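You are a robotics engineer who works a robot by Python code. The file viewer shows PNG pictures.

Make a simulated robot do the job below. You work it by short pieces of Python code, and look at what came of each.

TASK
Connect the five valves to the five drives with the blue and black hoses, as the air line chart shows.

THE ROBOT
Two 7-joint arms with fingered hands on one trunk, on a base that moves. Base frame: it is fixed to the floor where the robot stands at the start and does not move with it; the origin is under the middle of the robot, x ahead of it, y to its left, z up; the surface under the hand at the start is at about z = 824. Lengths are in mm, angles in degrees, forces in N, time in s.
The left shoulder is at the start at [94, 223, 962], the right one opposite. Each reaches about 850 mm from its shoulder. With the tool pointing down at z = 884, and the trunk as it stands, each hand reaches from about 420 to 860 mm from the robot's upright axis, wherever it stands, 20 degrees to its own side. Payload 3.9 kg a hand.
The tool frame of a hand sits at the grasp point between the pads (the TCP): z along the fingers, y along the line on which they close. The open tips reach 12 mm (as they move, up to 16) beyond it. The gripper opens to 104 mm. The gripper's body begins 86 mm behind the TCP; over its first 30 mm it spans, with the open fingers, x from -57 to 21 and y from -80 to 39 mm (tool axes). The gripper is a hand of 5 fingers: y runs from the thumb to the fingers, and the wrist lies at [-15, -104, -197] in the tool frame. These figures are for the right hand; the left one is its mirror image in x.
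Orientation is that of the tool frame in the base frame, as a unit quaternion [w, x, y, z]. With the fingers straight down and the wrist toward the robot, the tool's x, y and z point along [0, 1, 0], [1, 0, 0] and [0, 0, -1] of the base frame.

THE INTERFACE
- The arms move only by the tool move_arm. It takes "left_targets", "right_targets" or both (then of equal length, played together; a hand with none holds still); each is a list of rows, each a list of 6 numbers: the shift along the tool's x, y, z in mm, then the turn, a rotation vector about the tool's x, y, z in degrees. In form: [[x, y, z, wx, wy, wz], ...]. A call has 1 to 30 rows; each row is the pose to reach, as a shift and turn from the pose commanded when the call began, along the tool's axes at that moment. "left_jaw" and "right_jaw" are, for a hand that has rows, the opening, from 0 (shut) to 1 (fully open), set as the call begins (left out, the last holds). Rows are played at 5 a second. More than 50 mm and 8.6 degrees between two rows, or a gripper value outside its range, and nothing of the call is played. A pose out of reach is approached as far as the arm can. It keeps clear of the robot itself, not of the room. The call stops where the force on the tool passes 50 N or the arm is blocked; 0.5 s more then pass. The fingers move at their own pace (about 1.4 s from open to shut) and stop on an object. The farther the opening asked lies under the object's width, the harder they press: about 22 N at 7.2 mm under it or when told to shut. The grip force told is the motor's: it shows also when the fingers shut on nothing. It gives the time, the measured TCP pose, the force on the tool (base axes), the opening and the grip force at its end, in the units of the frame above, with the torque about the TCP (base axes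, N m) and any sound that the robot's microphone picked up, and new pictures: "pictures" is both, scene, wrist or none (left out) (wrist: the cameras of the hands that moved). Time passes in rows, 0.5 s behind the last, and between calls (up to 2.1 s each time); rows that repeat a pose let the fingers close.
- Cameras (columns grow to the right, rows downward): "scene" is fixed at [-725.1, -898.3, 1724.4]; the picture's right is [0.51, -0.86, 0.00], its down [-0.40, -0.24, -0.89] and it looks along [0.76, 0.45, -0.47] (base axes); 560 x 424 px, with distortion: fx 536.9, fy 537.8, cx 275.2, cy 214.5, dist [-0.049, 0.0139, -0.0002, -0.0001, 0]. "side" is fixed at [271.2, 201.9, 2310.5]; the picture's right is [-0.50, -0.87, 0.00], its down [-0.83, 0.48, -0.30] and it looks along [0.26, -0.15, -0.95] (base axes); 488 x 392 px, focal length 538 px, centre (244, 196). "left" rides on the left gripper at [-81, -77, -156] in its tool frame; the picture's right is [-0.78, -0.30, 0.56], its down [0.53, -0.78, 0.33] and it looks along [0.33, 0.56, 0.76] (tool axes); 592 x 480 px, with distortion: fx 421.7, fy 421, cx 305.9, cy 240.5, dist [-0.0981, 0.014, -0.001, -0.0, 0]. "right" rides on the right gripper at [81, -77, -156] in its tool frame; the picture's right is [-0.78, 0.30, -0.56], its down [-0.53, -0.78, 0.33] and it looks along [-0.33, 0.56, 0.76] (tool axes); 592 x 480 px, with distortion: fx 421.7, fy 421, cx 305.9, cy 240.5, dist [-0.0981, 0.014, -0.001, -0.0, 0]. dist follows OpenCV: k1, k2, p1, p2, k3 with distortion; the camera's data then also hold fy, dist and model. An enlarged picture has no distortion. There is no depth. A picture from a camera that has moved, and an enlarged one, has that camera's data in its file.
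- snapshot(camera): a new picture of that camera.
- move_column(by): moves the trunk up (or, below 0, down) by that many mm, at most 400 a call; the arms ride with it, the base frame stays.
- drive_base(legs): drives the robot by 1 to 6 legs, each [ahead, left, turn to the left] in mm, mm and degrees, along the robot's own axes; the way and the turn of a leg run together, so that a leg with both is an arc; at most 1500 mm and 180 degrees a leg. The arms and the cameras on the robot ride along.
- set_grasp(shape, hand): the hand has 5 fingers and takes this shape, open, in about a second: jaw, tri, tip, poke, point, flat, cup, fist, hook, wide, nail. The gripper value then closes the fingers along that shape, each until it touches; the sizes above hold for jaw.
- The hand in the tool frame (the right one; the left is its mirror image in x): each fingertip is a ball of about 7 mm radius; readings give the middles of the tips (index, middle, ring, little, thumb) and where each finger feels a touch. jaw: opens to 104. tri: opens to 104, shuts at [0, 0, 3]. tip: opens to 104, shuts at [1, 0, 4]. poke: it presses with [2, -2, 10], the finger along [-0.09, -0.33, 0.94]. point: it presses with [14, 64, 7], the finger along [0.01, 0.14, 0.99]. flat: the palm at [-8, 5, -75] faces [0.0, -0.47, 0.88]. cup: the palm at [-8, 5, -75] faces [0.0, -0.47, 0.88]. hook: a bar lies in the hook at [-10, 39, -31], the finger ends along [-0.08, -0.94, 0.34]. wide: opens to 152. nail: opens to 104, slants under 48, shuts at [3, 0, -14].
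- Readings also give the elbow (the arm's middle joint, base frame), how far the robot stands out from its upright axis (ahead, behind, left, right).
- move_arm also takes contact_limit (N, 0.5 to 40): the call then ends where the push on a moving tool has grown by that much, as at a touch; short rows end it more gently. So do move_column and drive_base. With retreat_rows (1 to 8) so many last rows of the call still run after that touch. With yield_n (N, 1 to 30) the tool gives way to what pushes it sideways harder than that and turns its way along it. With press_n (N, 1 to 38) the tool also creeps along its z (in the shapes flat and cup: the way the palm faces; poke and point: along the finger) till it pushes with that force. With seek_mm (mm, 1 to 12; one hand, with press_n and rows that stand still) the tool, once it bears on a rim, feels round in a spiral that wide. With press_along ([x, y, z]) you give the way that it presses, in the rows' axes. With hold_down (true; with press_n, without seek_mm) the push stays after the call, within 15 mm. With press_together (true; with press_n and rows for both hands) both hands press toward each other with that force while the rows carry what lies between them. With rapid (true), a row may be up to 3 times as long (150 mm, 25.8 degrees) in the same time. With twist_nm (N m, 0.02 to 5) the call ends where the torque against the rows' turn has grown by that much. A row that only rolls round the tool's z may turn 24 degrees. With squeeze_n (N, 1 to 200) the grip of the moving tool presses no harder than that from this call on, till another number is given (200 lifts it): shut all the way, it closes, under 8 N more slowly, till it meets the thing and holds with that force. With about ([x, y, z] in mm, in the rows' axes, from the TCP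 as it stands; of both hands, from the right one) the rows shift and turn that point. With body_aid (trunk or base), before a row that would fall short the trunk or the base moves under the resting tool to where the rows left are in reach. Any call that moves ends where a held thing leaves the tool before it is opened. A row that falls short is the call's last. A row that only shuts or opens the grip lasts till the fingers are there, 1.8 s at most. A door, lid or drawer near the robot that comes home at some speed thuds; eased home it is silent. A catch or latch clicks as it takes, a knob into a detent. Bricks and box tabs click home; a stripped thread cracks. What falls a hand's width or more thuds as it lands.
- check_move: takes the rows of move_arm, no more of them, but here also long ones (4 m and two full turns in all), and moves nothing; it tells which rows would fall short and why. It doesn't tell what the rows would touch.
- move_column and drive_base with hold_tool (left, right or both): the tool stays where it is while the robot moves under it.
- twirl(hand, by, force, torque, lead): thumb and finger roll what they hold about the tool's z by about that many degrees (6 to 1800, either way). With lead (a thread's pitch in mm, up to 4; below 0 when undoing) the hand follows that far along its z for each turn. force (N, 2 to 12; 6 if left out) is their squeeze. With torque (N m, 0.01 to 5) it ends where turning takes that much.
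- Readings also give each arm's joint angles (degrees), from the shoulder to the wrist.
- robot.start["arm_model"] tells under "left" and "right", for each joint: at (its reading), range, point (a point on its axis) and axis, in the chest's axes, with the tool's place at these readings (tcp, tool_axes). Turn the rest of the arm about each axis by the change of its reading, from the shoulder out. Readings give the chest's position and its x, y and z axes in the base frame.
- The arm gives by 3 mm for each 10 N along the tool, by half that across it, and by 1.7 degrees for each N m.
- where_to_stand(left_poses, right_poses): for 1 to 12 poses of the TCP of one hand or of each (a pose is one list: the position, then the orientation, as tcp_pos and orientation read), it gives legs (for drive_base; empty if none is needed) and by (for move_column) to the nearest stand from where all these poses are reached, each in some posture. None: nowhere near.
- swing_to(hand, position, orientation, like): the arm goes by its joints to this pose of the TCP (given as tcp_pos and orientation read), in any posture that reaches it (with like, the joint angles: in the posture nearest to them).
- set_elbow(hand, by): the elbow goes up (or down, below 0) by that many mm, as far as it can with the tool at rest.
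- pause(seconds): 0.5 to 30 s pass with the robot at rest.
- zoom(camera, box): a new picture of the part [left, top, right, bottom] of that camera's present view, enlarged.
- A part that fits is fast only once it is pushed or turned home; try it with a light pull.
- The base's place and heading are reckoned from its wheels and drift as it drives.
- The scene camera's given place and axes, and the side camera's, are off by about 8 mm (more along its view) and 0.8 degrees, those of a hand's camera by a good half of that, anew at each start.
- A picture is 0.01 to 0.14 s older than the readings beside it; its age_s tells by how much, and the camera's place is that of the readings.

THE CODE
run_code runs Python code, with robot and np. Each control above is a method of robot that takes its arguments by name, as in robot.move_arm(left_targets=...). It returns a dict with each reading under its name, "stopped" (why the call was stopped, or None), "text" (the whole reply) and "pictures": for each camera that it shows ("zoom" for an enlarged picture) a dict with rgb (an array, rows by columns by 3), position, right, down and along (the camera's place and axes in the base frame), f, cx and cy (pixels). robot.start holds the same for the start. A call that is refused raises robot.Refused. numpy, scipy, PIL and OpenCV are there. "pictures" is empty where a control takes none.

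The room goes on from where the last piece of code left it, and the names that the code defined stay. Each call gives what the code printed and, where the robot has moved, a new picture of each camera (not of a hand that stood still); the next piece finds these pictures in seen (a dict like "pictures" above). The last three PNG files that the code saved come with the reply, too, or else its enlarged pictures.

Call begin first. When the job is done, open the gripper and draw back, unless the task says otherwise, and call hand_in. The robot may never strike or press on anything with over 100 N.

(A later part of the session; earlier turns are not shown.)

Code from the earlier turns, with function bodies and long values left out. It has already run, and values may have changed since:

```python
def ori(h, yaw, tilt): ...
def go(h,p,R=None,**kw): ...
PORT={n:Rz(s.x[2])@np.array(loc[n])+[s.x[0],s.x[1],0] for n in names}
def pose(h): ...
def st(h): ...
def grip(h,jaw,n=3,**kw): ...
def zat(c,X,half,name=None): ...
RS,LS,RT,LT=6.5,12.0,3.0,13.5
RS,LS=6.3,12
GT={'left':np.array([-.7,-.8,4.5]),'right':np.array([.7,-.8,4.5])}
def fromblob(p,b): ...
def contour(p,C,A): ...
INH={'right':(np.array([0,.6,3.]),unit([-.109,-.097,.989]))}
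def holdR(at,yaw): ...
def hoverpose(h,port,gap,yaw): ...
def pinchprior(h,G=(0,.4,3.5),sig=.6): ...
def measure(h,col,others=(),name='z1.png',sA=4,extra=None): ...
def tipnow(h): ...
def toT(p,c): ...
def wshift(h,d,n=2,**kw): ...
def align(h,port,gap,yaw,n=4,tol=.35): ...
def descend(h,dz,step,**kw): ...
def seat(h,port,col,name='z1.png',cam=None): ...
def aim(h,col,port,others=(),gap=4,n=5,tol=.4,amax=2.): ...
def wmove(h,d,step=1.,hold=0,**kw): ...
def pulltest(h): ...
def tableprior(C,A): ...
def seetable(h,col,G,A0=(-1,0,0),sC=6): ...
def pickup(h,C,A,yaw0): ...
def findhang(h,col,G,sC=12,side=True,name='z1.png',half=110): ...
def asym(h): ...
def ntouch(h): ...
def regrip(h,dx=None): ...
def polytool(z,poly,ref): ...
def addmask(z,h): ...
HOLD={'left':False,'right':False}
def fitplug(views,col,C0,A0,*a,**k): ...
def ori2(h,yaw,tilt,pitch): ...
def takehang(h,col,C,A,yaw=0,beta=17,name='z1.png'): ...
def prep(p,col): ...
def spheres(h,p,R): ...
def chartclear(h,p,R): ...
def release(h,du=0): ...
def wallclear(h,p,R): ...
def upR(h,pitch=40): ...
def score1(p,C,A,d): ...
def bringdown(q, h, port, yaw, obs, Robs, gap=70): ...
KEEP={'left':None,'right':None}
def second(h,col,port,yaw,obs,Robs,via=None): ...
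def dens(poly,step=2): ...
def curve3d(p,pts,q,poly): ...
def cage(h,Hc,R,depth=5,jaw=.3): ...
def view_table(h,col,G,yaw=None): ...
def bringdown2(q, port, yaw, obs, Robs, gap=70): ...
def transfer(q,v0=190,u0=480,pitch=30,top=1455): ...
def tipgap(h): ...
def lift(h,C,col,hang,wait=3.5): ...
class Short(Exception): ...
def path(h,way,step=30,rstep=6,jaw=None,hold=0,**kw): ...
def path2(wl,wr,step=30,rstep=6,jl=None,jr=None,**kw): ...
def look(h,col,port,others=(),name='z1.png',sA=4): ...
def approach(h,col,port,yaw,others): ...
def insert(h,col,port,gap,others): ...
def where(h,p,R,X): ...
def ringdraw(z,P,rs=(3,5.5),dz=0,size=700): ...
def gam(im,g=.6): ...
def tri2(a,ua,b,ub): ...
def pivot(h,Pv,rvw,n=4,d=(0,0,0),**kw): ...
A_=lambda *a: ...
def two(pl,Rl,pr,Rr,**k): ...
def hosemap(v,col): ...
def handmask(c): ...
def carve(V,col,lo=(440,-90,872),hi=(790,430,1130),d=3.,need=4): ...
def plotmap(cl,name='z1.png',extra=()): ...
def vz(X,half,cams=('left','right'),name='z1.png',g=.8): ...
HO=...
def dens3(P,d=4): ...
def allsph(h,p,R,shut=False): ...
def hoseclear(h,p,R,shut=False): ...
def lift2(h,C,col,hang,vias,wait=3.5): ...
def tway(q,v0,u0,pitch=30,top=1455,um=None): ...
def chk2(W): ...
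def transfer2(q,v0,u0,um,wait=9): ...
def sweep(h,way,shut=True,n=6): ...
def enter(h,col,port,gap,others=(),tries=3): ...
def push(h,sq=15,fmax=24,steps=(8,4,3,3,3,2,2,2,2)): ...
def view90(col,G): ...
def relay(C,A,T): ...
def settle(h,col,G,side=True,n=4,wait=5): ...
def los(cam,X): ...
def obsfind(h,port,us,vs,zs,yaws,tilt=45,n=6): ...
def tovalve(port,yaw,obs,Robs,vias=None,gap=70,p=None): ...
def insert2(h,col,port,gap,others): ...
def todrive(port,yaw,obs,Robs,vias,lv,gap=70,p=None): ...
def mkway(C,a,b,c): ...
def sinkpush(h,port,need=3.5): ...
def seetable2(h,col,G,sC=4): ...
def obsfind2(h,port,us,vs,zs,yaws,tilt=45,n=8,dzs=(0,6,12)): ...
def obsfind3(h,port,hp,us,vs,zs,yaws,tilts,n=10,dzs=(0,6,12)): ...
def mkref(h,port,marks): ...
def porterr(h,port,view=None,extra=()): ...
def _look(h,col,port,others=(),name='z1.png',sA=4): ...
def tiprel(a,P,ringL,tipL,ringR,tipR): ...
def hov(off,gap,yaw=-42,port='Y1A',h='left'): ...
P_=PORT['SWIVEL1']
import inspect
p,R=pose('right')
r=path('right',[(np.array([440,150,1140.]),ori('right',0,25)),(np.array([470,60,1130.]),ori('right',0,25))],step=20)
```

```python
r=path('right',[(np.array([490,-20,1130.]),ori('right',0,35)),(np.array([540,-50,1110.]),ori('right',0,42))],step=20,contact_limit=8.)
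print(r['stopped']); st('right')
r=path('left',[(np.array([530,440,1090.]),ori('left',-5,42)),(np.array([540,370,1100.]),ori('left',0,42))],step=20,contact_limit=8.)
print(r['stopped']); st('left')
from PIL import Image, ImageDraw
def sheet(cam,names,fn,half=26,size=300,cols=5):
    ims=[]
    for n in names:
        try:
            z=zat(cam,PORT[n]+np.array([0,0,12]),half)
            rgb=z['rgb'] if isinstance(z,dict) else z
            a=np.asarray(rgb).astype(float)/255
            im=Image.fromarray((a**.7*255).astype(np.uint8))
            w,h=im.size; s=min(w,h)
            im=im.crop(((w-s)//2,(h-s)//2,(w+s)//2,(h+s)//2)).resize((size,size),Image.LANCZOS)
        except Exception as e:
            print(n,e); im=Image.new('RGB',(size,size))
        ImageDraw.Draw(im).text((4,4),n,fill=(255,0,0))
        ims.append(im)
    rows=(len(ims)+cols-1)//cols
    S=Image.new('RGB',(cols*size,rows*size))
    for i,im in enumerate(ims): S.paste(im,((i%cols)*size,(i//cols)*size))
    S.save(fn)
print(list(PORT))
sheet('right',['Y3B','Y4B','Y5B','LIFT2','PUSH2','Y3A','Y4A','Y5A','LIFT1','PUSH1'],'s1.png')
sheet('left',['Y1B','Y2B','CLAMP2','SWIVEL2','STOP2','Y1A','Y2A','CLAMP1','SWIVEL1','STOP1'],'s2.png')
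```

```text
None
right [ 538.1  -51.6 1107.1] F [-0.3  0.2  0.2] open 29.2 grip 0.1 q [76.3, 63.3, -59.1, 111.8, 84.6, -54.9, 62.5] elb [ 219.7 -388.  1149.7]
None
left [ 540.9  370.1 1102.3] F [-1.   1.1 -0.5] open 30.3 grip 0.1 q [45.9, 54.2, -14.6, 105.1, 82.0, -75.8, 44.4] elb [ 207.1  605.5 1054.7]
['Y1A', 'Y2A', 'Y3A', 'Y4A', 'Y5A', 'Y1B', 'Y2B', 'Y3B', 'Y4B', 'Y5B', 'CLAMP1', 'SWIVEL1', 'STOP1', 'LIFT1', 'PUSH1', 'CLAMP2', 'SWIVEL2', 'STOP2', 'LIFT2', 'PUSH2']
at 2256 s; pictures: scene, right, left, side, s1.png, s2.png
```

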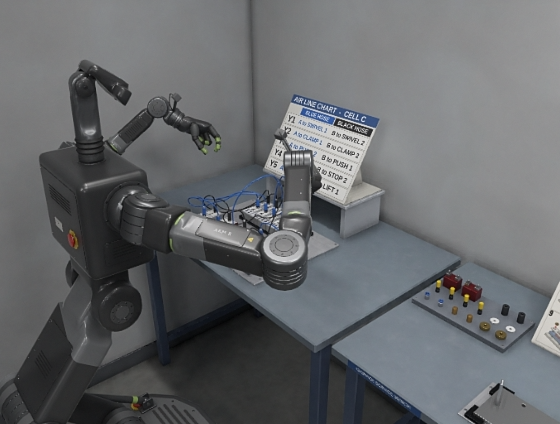

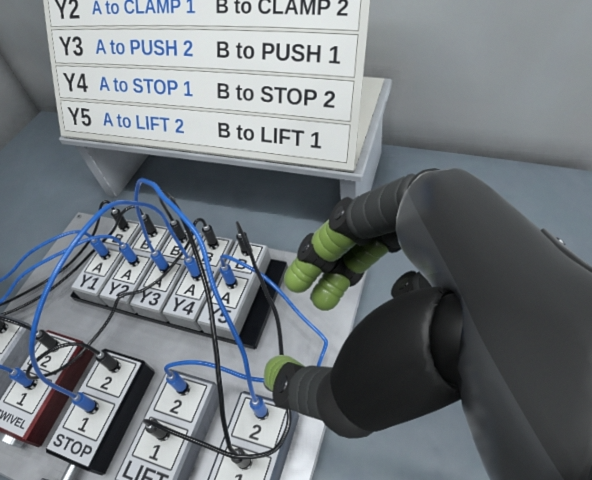

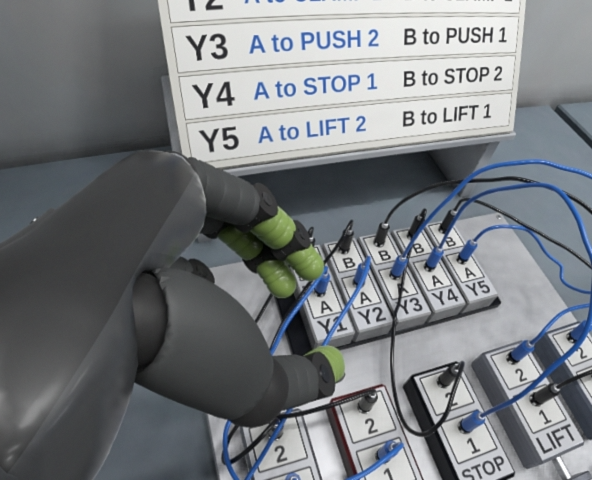

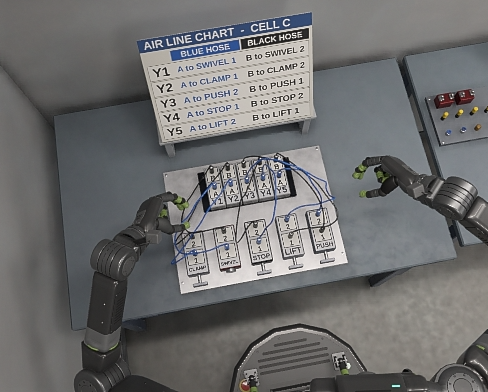

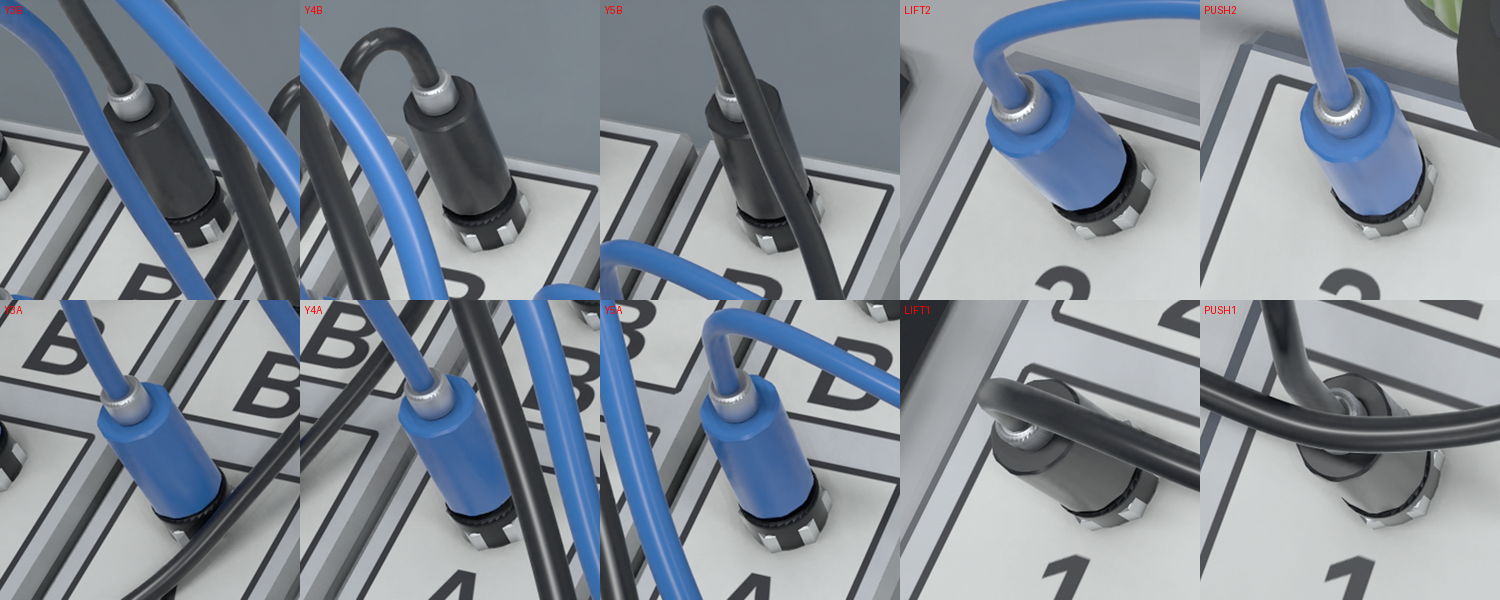

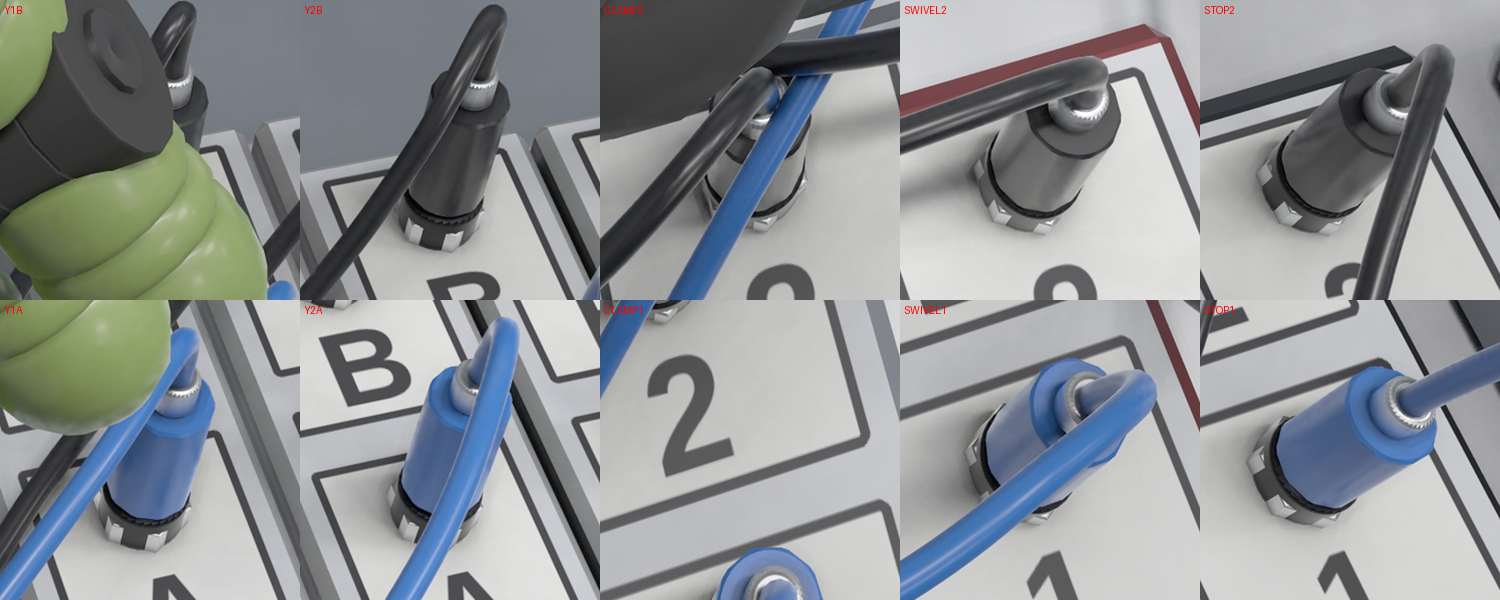

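```python
r=path('left',[(np.array([480,450,1100.]),ori('left',0,42))],step=20,contact_limit=8.)
print(r['stopped']); st('left')
sheet('left',['Y1B','CLAMP2','CLAMP1','LIFT1','PUSH1','Y5B','Y4B','Y3B','LIFT2','PUSH2'],'s1.png')
sheet('right',['Y1B','Y2B','CLAMP2','SWIVEL2','STOP2','Y1A','Y2A','CLAMP1','SWIVEL1','STOP1'],'s2.png')
z=robot.zoom(camera='side',box=[160,135,350,300])['pictures']['zoom']['rgb']
Image.fromarray(z).resize((z.shape[1]*2,z.shape[0]*2),Image.LANCZOS).save('s3.png')
```

```text
None
left [ 479.4  450.9 1099.8] F [-0.6 -0.4  0.1] open 30.3 grip 0.1 q [23.4, 67.0, 6.8, 107.1, 96.9, -74.0, 33.9] elb [ 122.8  644.  1075.5]
at 2260 s; pictures: scene, left, side, s1.png, s2.png, s3.png
```

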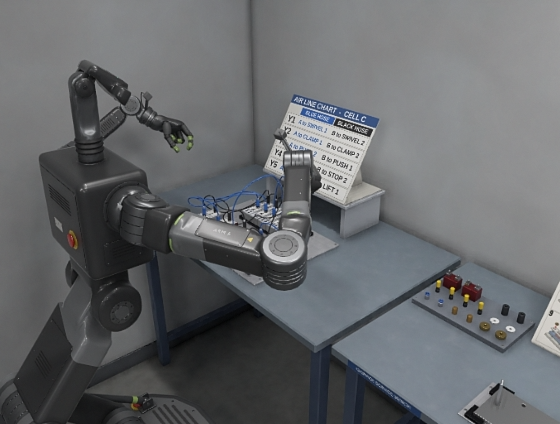

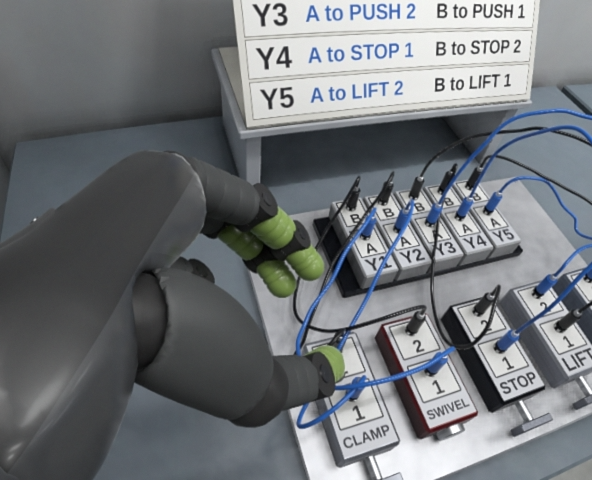

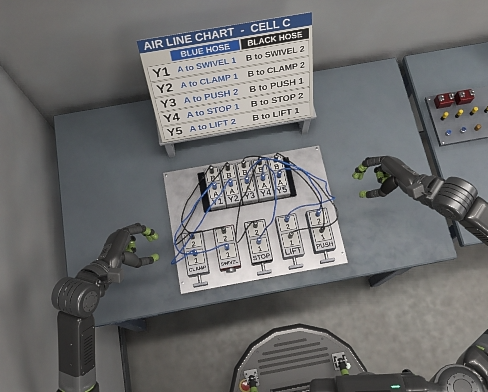

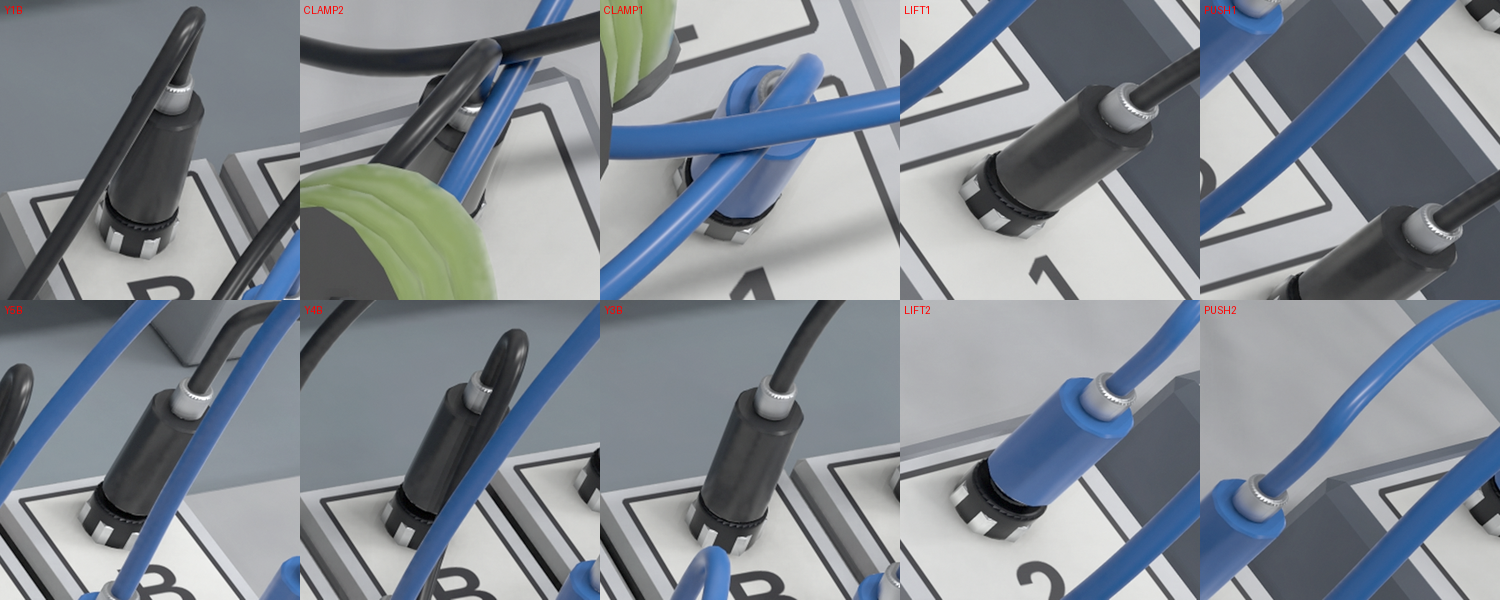

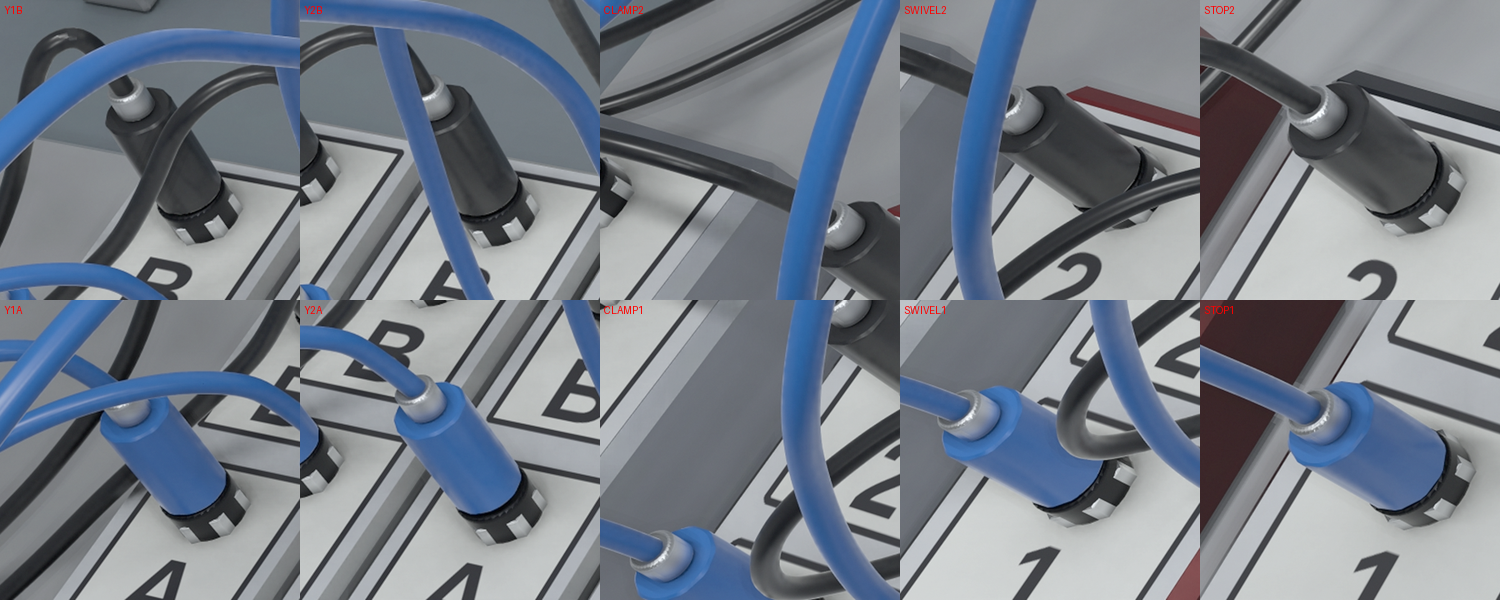

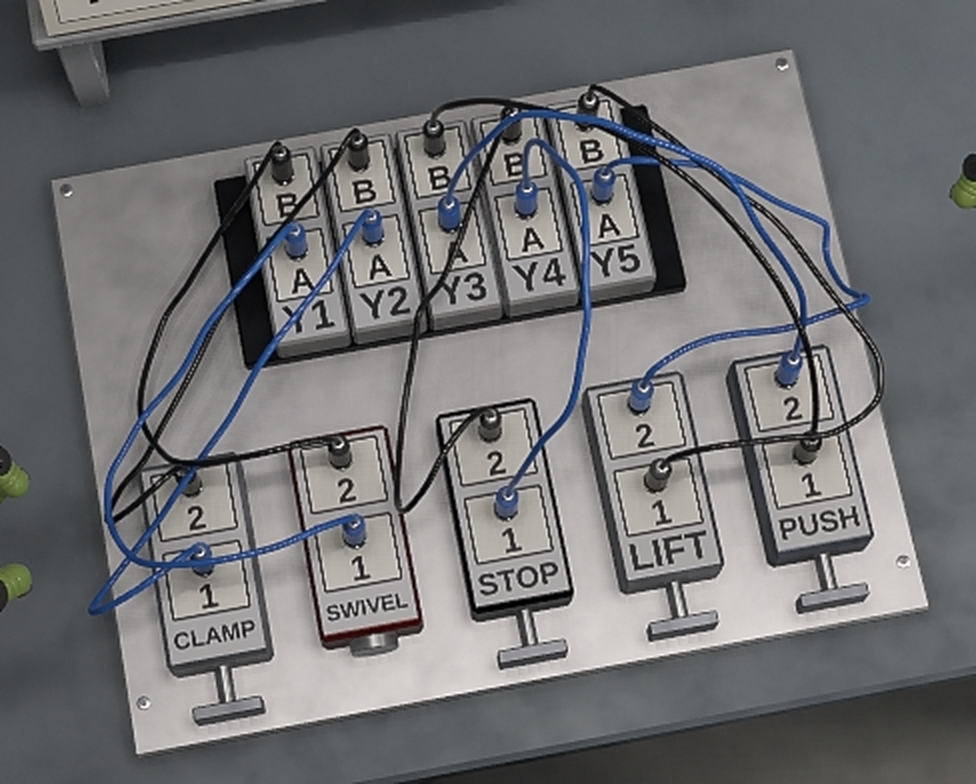

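```python
sheet('left',['LIFT2','LIFT1','STOP1','Y5A','Y5B','Y4A'],'s1.png',half=20,size=480,cols=3)
sheet('right',['LIFT2','PUSH2','STOP1','Y5A','Y3A','Y2A'],'s2.png',half=20,size=480,cols=3)
for n,c in [('LIFT2','blue'),('STOP1','blue'),('LIFT1','black'),('Y5A','blue'),('Y4A','blue'),('Y3A','blue')]:
    for h in ('left','right'):
        try: seat(h,n,c,name='tmp.jpg')
        except Exception as e: print(n,h,e)
```

```text
seat LIFT2 gap 2.64 tilt [0.009, 0.004, -1.0] score 0.68 rings 0
  seat LIFT2 gap 0.2 tilt [-0.032, 0.015, -0.999] score 0.39 rings 0
  seat STOP1 gap -0.56 tilt [-0.01, 0.046, -0.999] score 0.51 rings 0
  seat STOP1 gap -1.88 tilt [-0.015, 0.009, -1.0] score 0.49 rings 2
  seat LIFT1 gap -4.3 tilt [0.019, 0.051, -0.999] score 0.42 rings 0
  seat LIFT1 gap -4.2 tilt [-0.04, -0.018, -0.999] score 0.38 rings 0
  seat Y5A gap -0.05 tilt [-0.02, 0.049, -0.999] score 0.66 rings 0
  seat Y5A gap -1.02 tilt [-0.042, -0.008, -0.999] score 0.54 rings 0
  seat Y4A gap 0.11 tilt [-0.009, 0.003, -1.0] score 0.71 rings 2
  seat Y4A gap -0.15 tilt [-0.036, 0.041, -0.999] score 0.46 rings 0
  seat Y3A gap -1.01 tilt [0.004, -0.007, -1.0] score 0.63 rings 3
  seat Y3A gap -1.98 tilt [-0.026, -0.005, -1.0] score 0.6 rings 0
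at 2260 s; pictures: s1.png, s2.png
```

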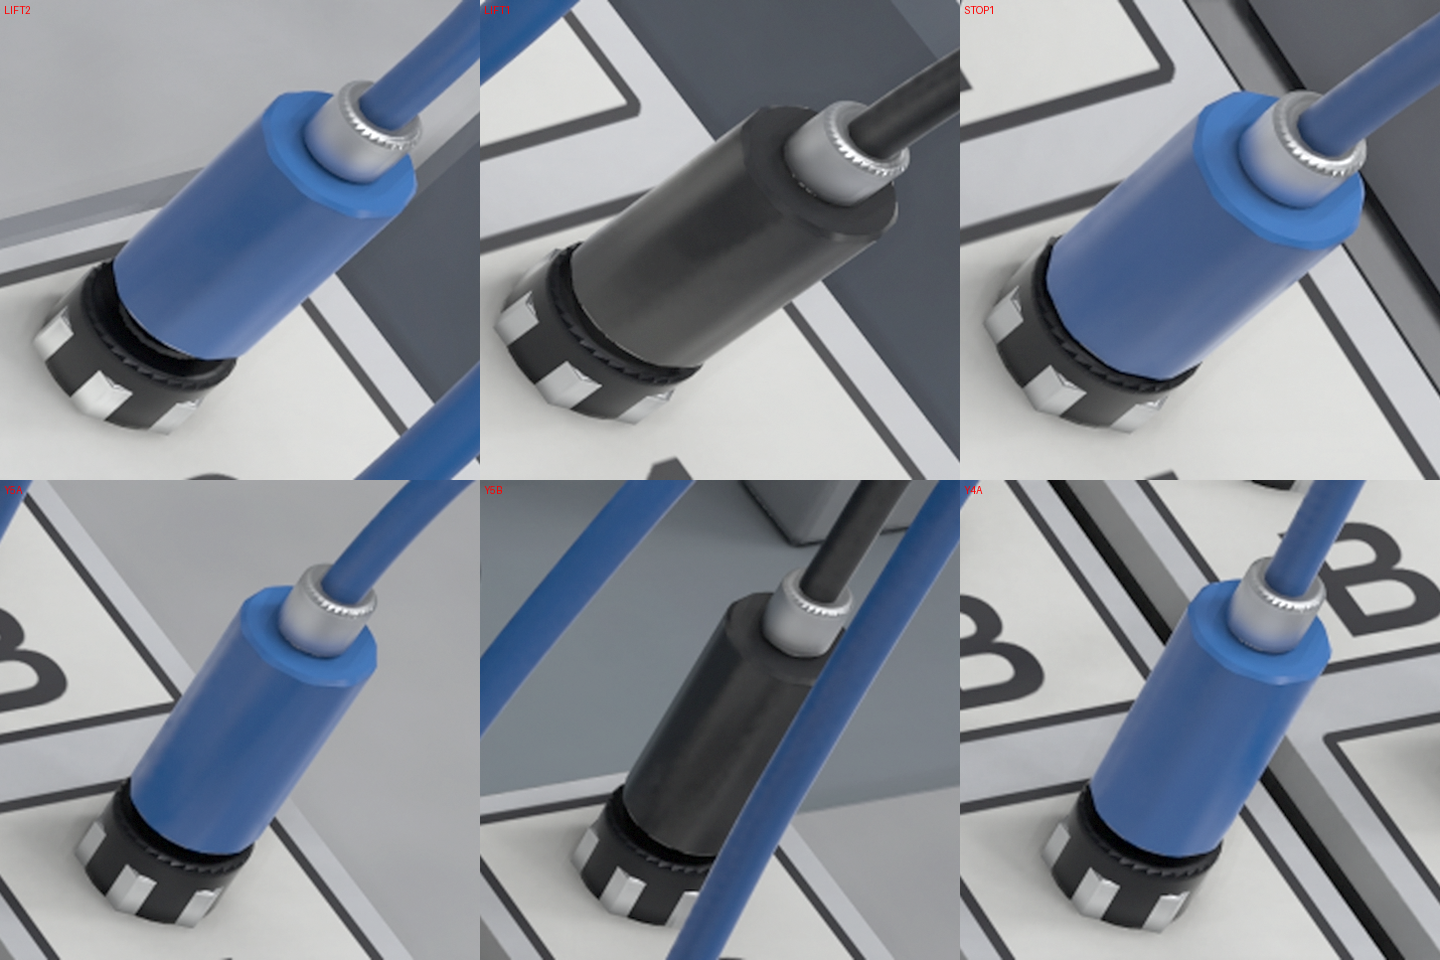

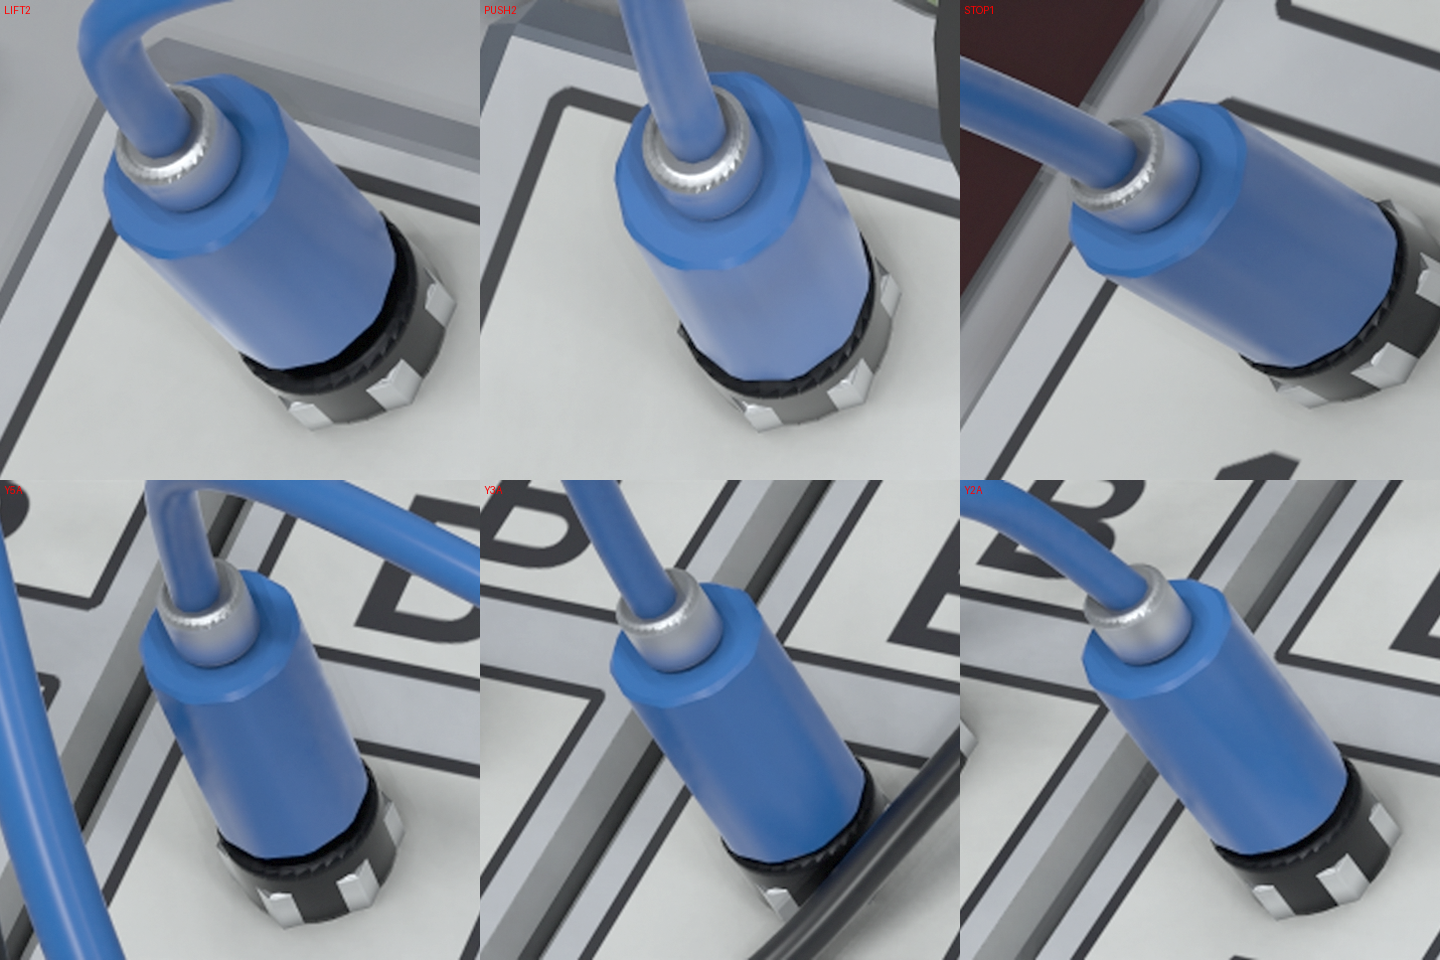

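```python
import types,inspect
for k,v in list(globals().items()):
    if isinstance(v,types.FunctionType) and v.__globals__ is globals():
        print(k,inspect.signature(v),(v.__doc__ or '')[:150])
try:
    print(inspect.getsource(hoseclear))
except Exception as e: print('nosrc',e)
print(type(HO), {k:np.asarray(v).shape for k,v in HO.items()} if isinstance(HO,dict) else np.asarray(HO).shape)
print(INH); print(KEEP); print(HOLD)
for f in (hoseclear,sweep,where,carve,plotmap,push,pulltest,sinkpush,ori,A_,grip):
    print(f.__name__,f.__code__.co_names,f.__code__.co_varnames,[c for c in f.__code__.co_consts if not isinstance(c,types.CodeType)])
```

```text
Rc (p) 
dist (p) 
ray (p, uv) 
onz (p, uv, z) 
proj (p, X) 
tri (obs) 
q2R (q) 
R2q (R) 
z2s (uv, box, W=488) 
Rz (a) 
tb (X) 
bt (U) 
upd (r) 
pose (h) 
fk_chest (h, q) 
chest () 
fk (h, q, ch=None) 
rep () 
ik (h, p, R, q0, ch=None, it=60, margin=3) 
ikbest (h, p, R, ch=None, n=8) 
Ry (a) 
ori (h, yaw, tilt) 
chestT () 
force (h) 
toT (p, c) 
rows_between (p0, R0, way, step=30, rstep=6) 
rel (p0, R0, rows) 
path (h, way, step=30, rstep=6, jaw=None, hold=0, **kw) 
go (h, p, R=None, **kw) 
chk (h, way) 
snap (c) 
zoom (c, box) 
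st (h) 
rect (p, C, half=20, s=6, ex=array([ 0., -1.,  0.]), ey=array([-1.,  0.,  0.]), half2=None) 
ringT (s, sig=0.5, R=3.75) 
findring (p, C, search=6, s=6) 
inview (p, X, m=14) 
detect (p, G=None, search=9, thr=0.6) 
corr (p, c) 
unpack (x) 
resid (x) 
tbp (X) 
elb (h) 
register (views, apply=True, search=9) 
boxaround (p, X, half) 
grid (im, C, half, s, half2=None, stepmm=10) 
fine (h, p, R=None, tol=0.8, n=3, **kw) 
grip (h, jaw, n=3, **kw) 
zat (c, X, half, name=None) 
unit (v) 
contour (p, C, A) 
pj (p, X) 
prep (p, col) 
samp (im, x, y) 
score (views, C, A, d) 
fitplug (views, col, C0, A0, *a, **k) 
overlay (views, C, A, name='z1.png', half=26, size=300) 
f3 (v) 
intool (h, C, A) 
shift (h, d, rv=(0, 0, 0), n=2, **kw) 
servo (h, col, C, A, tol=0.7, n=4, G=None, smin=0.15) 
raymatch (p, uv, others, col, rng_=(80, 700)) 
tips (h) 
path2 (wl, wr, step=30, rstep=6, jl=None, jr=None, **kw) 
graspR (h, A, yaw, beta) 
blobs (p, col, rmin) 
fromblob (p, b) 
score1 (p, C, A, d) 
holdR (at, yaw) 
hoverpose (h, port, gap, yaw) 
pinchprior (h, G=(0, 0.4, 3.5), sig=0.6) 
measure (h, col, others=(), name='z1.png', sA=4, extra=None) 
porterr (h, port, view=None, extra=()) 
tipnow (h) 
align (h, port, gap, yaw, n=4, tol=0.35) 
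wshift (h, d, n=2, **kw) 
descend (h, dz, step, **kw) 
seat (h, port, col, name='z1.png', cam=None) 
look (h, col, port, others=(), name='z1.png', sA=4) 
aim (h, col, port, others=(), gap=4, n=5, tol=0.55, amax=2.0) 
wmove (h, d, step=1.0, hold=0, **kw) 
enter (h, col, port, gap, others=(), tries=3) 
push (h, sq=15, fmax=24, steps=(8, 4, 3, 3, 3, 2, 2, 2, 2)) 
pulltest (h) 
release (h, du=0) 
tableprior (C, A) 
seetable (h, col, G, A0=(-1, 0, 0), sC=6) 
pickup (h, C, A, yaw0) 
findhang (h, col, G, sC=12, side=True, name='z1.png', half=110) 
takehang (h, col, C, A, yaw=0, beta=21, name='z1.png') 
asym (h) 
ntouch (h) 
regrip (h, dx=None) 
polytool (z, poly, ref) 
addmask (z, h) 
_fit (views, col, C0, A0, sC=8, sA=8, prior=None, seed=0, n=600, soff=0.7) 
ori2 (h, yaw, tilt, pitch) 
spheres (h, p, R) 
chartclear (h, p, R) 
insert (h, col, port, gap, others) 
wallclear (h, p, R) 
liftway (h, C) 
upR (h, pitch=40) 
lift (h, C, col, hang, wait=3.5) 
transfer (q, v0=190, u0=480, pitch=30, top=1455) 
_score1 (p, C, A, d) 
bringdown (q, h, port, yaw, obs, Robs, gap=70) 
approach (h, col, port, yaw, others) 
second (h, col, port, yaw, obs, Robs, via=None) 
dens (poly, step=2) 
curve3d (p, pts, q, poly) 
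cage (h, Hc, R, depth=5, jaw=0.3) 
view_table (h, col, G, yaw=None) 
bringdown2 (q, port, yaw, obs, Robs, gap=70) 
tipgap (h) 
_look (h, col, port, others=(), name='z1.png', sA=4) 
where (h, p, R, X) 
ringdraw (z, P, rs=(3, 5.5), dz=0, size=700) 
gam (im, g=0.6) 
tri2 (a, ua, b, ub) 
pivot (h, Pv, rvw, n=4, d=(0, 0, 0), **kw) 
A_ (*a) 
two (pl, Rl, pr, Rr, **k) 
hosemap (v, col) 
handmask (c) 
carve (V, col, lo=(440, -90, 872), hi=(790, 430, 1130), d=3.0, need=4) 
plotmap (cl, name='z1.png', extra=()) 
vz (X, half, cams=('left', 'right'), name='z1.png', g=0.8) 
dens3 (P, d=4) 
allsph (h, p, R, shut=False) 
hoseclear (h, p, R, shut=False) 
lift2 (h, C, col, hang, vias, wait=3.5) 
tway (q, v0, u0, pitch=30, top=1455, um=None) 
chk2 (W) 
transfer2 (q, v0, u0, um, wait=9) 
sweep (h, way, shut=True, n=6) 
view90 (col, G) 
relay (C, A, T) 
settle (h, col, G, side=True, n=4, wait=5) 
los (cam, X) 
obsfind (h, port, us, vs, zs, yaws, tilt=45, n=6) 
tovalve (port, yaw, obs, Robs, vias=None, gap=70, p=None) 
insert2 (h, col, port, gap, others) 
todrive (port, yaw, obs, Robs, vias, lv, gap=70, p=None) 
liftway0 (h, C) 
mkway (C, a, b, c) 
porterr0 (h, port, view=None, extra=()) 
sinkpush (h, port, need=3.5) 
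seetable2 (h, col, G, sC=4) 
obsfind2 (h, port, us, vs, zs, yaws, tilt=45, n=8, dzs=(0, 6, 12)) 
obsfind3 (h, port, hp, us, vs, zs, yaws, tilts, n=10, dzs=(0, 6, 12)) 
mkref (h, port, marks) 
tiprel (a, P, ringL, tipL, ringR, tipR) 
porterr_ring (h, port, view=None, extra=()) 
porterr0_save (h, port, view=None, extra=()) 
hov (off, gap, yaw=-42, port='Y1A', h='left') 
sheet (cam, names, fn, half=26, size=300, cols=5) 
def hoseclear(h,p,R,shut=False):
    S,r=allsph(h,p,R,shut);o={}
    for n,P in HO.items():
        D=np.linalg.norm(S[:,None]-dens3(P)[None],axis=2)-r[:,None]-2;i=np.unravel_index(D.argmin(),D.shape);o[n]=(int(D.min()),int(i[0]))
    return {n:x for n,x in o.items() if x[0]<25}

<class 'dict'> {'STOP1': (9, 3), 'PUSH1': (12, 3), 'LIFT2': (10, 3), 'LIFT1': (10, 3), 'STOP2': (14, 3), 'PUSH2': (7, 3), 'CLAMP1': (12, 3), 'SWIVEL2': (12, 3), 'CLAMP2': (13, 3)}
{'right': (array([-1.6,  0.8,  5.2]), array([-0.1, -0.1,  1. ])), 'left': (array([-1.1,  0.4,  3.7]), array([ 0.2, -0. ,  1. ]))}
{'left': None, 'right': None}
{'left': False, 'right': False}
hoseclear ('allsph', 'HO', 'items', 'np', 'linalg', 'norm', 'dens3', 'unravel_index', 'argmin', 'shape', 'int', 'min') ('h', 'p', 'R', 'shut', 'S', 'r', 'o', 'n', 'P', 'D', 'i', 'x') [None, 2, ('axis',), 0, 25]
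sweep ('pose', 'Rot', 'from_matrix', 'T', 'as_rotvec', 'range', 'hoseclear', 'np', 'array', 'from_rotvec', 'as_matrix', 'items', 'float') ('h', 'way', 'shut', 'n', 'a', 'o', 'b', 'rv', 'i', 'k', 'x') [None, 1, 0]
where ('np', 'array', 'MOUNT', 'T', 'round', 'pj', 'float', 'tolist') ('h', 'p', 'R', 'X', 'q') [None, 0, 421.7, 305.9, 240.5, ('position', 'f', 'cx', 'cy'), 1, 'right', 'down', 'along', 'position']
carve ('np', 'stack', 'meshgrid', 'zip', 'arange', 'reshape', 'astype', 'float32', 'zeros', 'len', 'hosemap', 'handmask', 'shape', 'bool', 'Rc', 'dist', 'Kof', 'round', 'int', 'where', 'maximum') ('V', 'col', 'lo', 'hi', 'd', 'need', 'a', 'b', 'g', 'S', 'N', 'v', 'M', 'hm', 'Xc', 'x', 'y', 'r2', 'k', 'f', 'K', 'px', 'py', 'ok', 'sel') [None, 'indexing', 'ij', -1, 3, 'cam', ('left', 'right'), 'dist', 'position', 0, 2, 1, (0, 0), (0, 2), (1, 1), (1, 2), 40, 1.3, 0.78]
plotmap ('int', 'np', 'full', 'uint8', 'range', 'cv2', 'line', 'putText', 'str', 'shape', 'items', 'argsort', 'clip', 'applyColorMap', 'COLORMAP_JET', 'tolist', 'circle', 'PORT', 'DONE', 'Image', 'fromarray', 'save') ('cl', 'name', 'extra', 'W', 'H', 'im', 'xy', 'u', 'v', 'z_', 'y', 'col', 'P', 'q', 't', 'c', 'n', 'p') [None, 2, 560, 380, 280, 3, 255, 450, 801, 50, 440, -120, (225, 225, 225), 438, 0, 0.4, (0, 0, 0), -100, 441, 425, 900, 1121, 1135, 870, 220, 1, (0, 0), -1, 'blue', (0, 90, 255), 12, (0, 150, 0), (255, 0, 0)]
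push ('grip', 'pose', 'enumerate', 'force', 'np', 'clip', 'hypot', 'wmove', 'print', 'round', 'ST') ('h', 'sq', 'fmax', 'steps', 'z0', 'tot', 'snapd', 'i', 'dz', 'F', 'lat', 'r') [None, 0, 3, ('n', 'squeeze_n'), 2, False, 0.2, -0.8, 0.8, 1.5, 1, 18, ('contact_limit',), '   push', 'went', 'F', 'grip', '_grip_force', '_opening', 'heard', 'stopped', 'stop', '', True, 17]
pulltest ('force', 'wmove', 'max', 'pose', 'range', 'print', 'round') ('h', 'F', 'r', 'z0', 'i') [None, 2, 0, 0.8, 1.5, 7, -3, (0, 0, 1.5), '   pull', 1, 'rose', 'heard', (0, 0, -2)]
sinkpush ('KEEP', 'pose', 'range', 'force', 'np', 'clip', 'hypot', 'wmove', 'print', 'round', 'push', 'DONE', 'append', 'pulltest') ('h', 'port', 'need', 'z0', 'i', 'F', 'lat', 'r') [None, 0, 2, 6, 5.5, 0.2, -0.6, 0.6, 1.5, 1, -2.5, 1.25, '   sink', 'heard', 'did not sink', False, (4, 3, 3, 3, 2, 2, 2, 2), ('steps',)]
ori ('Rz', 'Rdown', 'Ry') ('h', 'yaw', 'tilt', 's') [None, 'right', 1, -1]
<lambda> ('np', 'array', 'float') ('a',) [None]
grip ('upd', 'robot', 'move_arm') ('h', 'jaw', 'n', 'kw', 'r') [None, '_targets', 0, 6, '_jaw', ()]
at 2260 s; pictures: none, as the robot has not moved
```

```python
for k,v in HO.items(): print(k,np.round(v).astype(int).tolist())
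print(PORT['LIFT2'],PORT['LIFT1'])
```

```text
STOP1 [[672, 152, 905], [668, 152, 1000], [645, 148, 1040], [620, 140, 1060], [595, 140, 1060], [550, 149, 1040], [515, 160, 1010], [503, 178, 975], [497, 197, 905]]
PUSH1 [[497, 21, 905], [501, 22, 923], [510, 22, 943], [522, 24, 964], [537, 28, 982], [560, 36, 998], [590, 50, 1012], [620, 70, 1020], [660, 110, 1025], [700, 170, 1000], [715, 190, 955], [720, 198, 910]]
LIFT2 [[544, 109, 905], [552, 95, 930], [556, 70, 945], [556, 0, 938], [565, -22, 920], [600, -22, 880], [630, -20, 890], [648, 35, 925], [662, 80, 948], [672, 106, 912]]
LIFT1 [[497, 109, 905], [497, 90, 930], [495, 16, 934], [507, -11, 931], [520, -20, 932], [536, -22, 933], [559, -12, 934], [630, 20, 935], [700, 90, 945], [720, 106, 912]]
STOP2 [[720, 152, 912], [718, 153, 923], [690, 175, 892], [668, 189, 876], [645, 203, 882], [620, 220, 895], [605, 230, 880], [550, 255, 869], [524, 262, 880], [505, 259, 902], [504, 250, 923], [514, 235, 937], [532, 217, 936], [544, 197, 905]]
PUSH2 [[544, 21, 905], [550, 22, 950], [580, 45, 1010], [630, 100, 1055], [665, 160, 1040], [674, 190, 980], [672, 198, 912]]
CLAMP1 [[672, 244, 912], [660, 253, 940], [640, 268, 948], [610, 298, 942], [580, 328, 926], [545, 367, 904], [510, 408, 888], [490, 430, 887], [475, 436, 905], [474, 415, 930], [488, 385, 934], [497, 373, 905]]
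SWIVEL2 [[720, 290, 912], [712, 298, 933], [690, 320, 933], [660, 358, 926], [630, 398, 915], [595, 420, 912], [560, 416, 925], [535, 395, 940], [526, 360, 947], [529, 325, 944], [538, 298, 930], [544, 285, 905]]
CLAMP2 [[720, 244, 912], [712, 253, 930], [690, 272, 918], [672, 290, 903], [650, 314, 885], [622, 343, 862], [590, 372, 852], [560, 398, 860], [535, 423, 878], [518, 426, 902], [520, 405, 928], [538, 382, 927], [544, 373, 905]]
[544.3 109.2 871. ] [497.3 109.  871. ]
at 2260 s; pictures: none, as the robot has not moved
```

```python
print(LS,LT,GT)
C2=PORT['LIFT2']+[0,0,LS+1.3]
def plugclear(h,p,R,shut,skip=('LIFT2',)):
    S,r=allsph(h,p,R,shut);o=(99,None,None)
    for n,P in PORT.items():
        if n in skip: continue
        Q=P+np.array([[0,0,z] for z in range(0,26,4)])
        D=np.linalg.norm(S[:,None]-Q[None],axis=2)-r[:,None]-7
        if D.min()<o[0]: o=(round(float(D.min())),n,int(np.unravel_index(D.argmin(),D.shape)[0]))
    return o
for h in ('right','left'):
  for yaw in (-45,-30,-15,0,15,30,45,60):
    for tilt in (0,10,20):
        R=ori(h,yaw,tilt);p=C2-R@np.array([0,.4,2.5])
        print(h,yaw,tilt,hoseclear(h,p,R,False),plugclear(h,p,R,False))
```

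```text
12 13.5 {'left': array([-0.7, -0.8,  4.5]), 'right': array([ 0.7, -0.8,  4.5])}
right -45 0 {'STOP1': (0, 21), 'PUSH1': (11, 1), 'LIFT2': (-3, 2), 'LIFT1': (20, 15), 'PUSH2': (20, 1)} (18, 'LIFT1', 15)
right -45 10 {'STOP1': (17, 20), 'PUSH1': (3, 1), 'LIFT2': (-10, 18), 'LIFT1': (16, 15), 'PUSH2': (20, 1)} (14, 'LIFT1', 15)
right -45 20 {'STOP1': (24, 8), 'PUSH1': (-4, 1), 'LIFT2': (-7, 18), 'LIFT1': (6, 23), 'PUSH2': (19, 0)} (10, 'LIFT1', 15)
right -30 0 {'STOP1': (8, 20), 'PUSH1': (9, 1), 'LIFT2': (-5, 3), 'LIFT1': (12, 15), 'PUSH2': (10, 1)} (10, 'LIFT1', 15)
right -30 10 {'PUSH1': (2, 1), 'LIFT2': (-3, 18), 'LIFT1': (8, 15), 'PUSH2': (4, 1)} (7, 'LIFT1', 15)
right -30 20 {'PUSH1': (-1, 1), 'LIFT2': (-9, 18), 'LIFT1': (4, 15), 'PUSH2': (1, 1)} (3, 'LIFT1', 15)
right -15 0 {'STOP1': (14, 20), 'PUSH1': (13, 1), 'LIFT2': (-6, 3), 'LIFT1': (4, 15), 'PUSH2': (7, 1)} (4, 'LIFT1', 15)
right -15 10 {'PUSH1': (5, 6), 'LIFT2': (-2, 3), 'LIFT1': (2, 15), 'PUSH2': (-3, 1)} (2, 'LIFT1', 15)
right -15 20 {'PUSH1': (-10, 6), 'LIFT2': (-4, 1), 'LIFT1': (-4, 16), 'PUSH2': (-11, 1)} (0, 'LIFT1', 15)
right 0 0 {'STOP1': (20, 20), 'PUSH1': (18, 1), 'LIFT2': (5, 3), 'LIFT1': (0, 16), 'PUSH2': (13, 1)} (1, 'LIFT1', 15)
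right 0 10 {'PUSH1': (1, 6), 'LIFT2': (-3, 23), 'LIFT1': (-6, 16), 'PUSH2': (3, 6)} (2, 'LIFT1', 15)
right 0 20 {'PUSH1': (-17, 6), 'LIFT2': (-9, 23), 'LIFT1': (-12, 16), 'PUSH2': (-11, 6)} (2, 'LIFT1', 15)
right 15 0 {'PUSH1': (22, 6), 'LIFT2': (6, 23), 'LIFT1': (-8, 16), 'PUSH2': (18, 6)} (4, 'LIFT1', 15)
right 15 10 {'PUSH1': (0, 6), 'LIFT2': (-3, 23), 'LIFT1': (-9, 16), 'PUSH2': (0, 6)} (6, 'LIFT1', 15)
right 15 20 {'PUSH1': (-18, 6), 'LIFT2': (-10, 23), 'LIFT1': (-8, 9), 'PUSH2': (-17, 6)} (9, 'LIFT1', 15)
right 30 0 {'STOP1': (22, 6), 'PUSH1': (24, 6), 'LIFT2': (8, 23), 'LIFT1': (-6, 16), 'PUSH2': (19, 6)} (10, 'LIFT1', 15)
right 30 10 {'PUSH1': (3, 6), 'LIFT2': (0, 23), 'LIFT1': (-3, 9), 'PUSH2': (0, 6)} (14, 'LIFT1', 15)
right 30 20 {'PUSH1': (-14, 6), 'LIFT2': (-4, 23), 'LIFT1': (-1, 9), 'PUSH2': (-13, 6)} (16, 'LIFT1', 12)
right 45 0 {'STOP1': (18, 6), 'PUSH1': (21, 21), 'LIFT2': (11, 23), 'LIFT1': (0, 9), 'PUSH2': (22, 6)} (18, 'LIFT1', 15)
right 45 10 {'PUSH1': (0, 21), 'LIFT2': (5, 23), 'LIFT1': (4, 9), 'PUSH2': (3, 6)} (21, 'LIFT1', 12)
right 45 20 {'PUSH1': (-15, 21), 'LIFT2': (3, 23), 'LIFT1': (10, 9), 'PUSH2': (-11, 21)} (21, 'LIFT1', 12)
right 60 0 {'STOP1': (15, 6), 'PUSH1': (13, 21), 'LIFT2': (14, 23), 'LIFT1': (8, 9), 'PUSH2': (15, 21)} (26, 'LIFT1', 12)
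right 60 10 {'PUSH1': (-7, 21), 'LIFT2': (7, 19), 'LIFT1': (15, 9), 'PUSH2': (-8, 21)} (26, 'LIFT1', 12)
right 60 20 {'PUSH1': (-22, 21), 'LIFT2': (0, 19), 'LIFT1': (23, 9), 'PUSH2': (-25, 21)} (26, 'LIFT1', 12)
left -45 0 {'STOP1': (-24, 21), 'LIFT2': (-3, 17), 'LIFT1': (20, 15), 'PUSH2': (23, 0)} (18, 'LIFT1', 15)
left -45 10 {'STOP1': (-21, 21), 'LIFT2': (5, 4)} (21, 'LIFT1', 12)
left -45 20 {'STOP1': (1, 21), 'LIFT2': (10, 4)} (21, 'LIFT1', 12)
left -30 0 {'STOP1': (-15, 21), 'LIFT2': (5, 17), 'LIFT1': (12, 15)} (10, 'LIFT1', 15)
left -30 10 {'STOP1': (-24, 21), 'LIFT2': (11, 4), 'LIFT1': (16, 15)} (14, 'LIFT1', 15)
left -30 20 {'STOP1': (-5, 21), 'LIFT2': (13, 13), 'LIFT1': (20, 15)} (16, 'LIFT1', 12)
left -15 0 {'STOP1': (-5, 21), 'LIFT2': (13, 4), 'LIFT1': (4, 15)} (4, 'LIFT1', 15)
left -15 10 {'STOP1': (-20, 21), 'LIFT2': (14, 13), 'LIFT1': (7, 15)} (6, 'LIFT1', 15)
left -15 20 {'STOP1': (-12, 21), 'LIFT2': (15, 13), 'LIFT1': (11, 15)} (9, 'LIFT1', 15)
left 0 0 {'STOP1': (2, 6), 'LIFT2': (16, 13), 'LIFT1': (0, 16)} (1, 'LIFT1', 15)
left 0 10 {'STOP1': (-11, 21), 'LIFT2': (16, 13), 'LIFT1': (2, 15)} (2, 'LIFT1', 15)
left 0 20 {'STOP1': (-14, 21), 'LIFT2': (16, 13), 'LIFT1': (3, 15)} (2, 'LIFT1', 15)
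left 15 0 {'STOP1': (0, 6), 'LIFT2': (18, 13), 'LIFT1': (-8, 16)} (4, 'LIFT1', 15)
left 15 10 {'STOP1': (-11, 6), 'LIFT2': (17, 13), 'LIFT1': (-4, 16)} (2, 'LIFT1', 15)
left 15 20 {'STOP1': (-8, 6), 'LIFT2': (17, 13), 'LIFT1': (0, 15), 'STOP2': (19, 3)} (0, 'LIFT1', 15)
left 30 0 {'STOP1': (-1, 6), 'LIFT2': (18, 12), 'LIFT1': (-6, 16)} (10, 'LIFT1', 15)
left 30 10 {'STOP1': (-15, 6), 'LIFT2': (18, 13), 'LIFT1': (-10, 16)} (6, 'LIFT1', 15)
left 30 20 {'STOP1': (-22, 6), 'LIFT2': (17, 10), 'LIFT1': (-9, 16), 'STOP2': (15, 3)} (3, 'LIFT1', 15)
left 45 0 {'STOP1': (-2, 6), 'LIFT2': (18, 12), 'LIFT1': (0, 9)} (18, 'LIFT1', 15)
left 45 10 {'STOP1': (-15, 6), 'LIFT2': (18, 12), 'LIFT1': (-5, 9)} (14, 'LIFT1', 15)
left 45 20 {'STOP1': (-25, 6), 'LIFT2': (17, 10), 'LIFT1': (-8, 16), 'STOP2': (23, 3)} (10, 'LIFT1', 15)
left 60 0 {'STOP1': (-1, 6), 'PUSH1': (24, 19), 'LIFT2': (17, 19), 'LIFT1': (8, 9)} (26, 'LIFT1', 12)
left 60 10 {'STOP1': (-10, 6), 'LIFT2': (18, 13), 'LIFT1': (0, 9)} (22, 'LIFT1', 15)
left 60 20 {'STOP1': (-11, 6), 'LIFT2': (17, 10), 'LIFT1': (-7, 9)} (18, 'LIFT1', 15)
at 2260 s; pictures: none, as the robot has not moved
```

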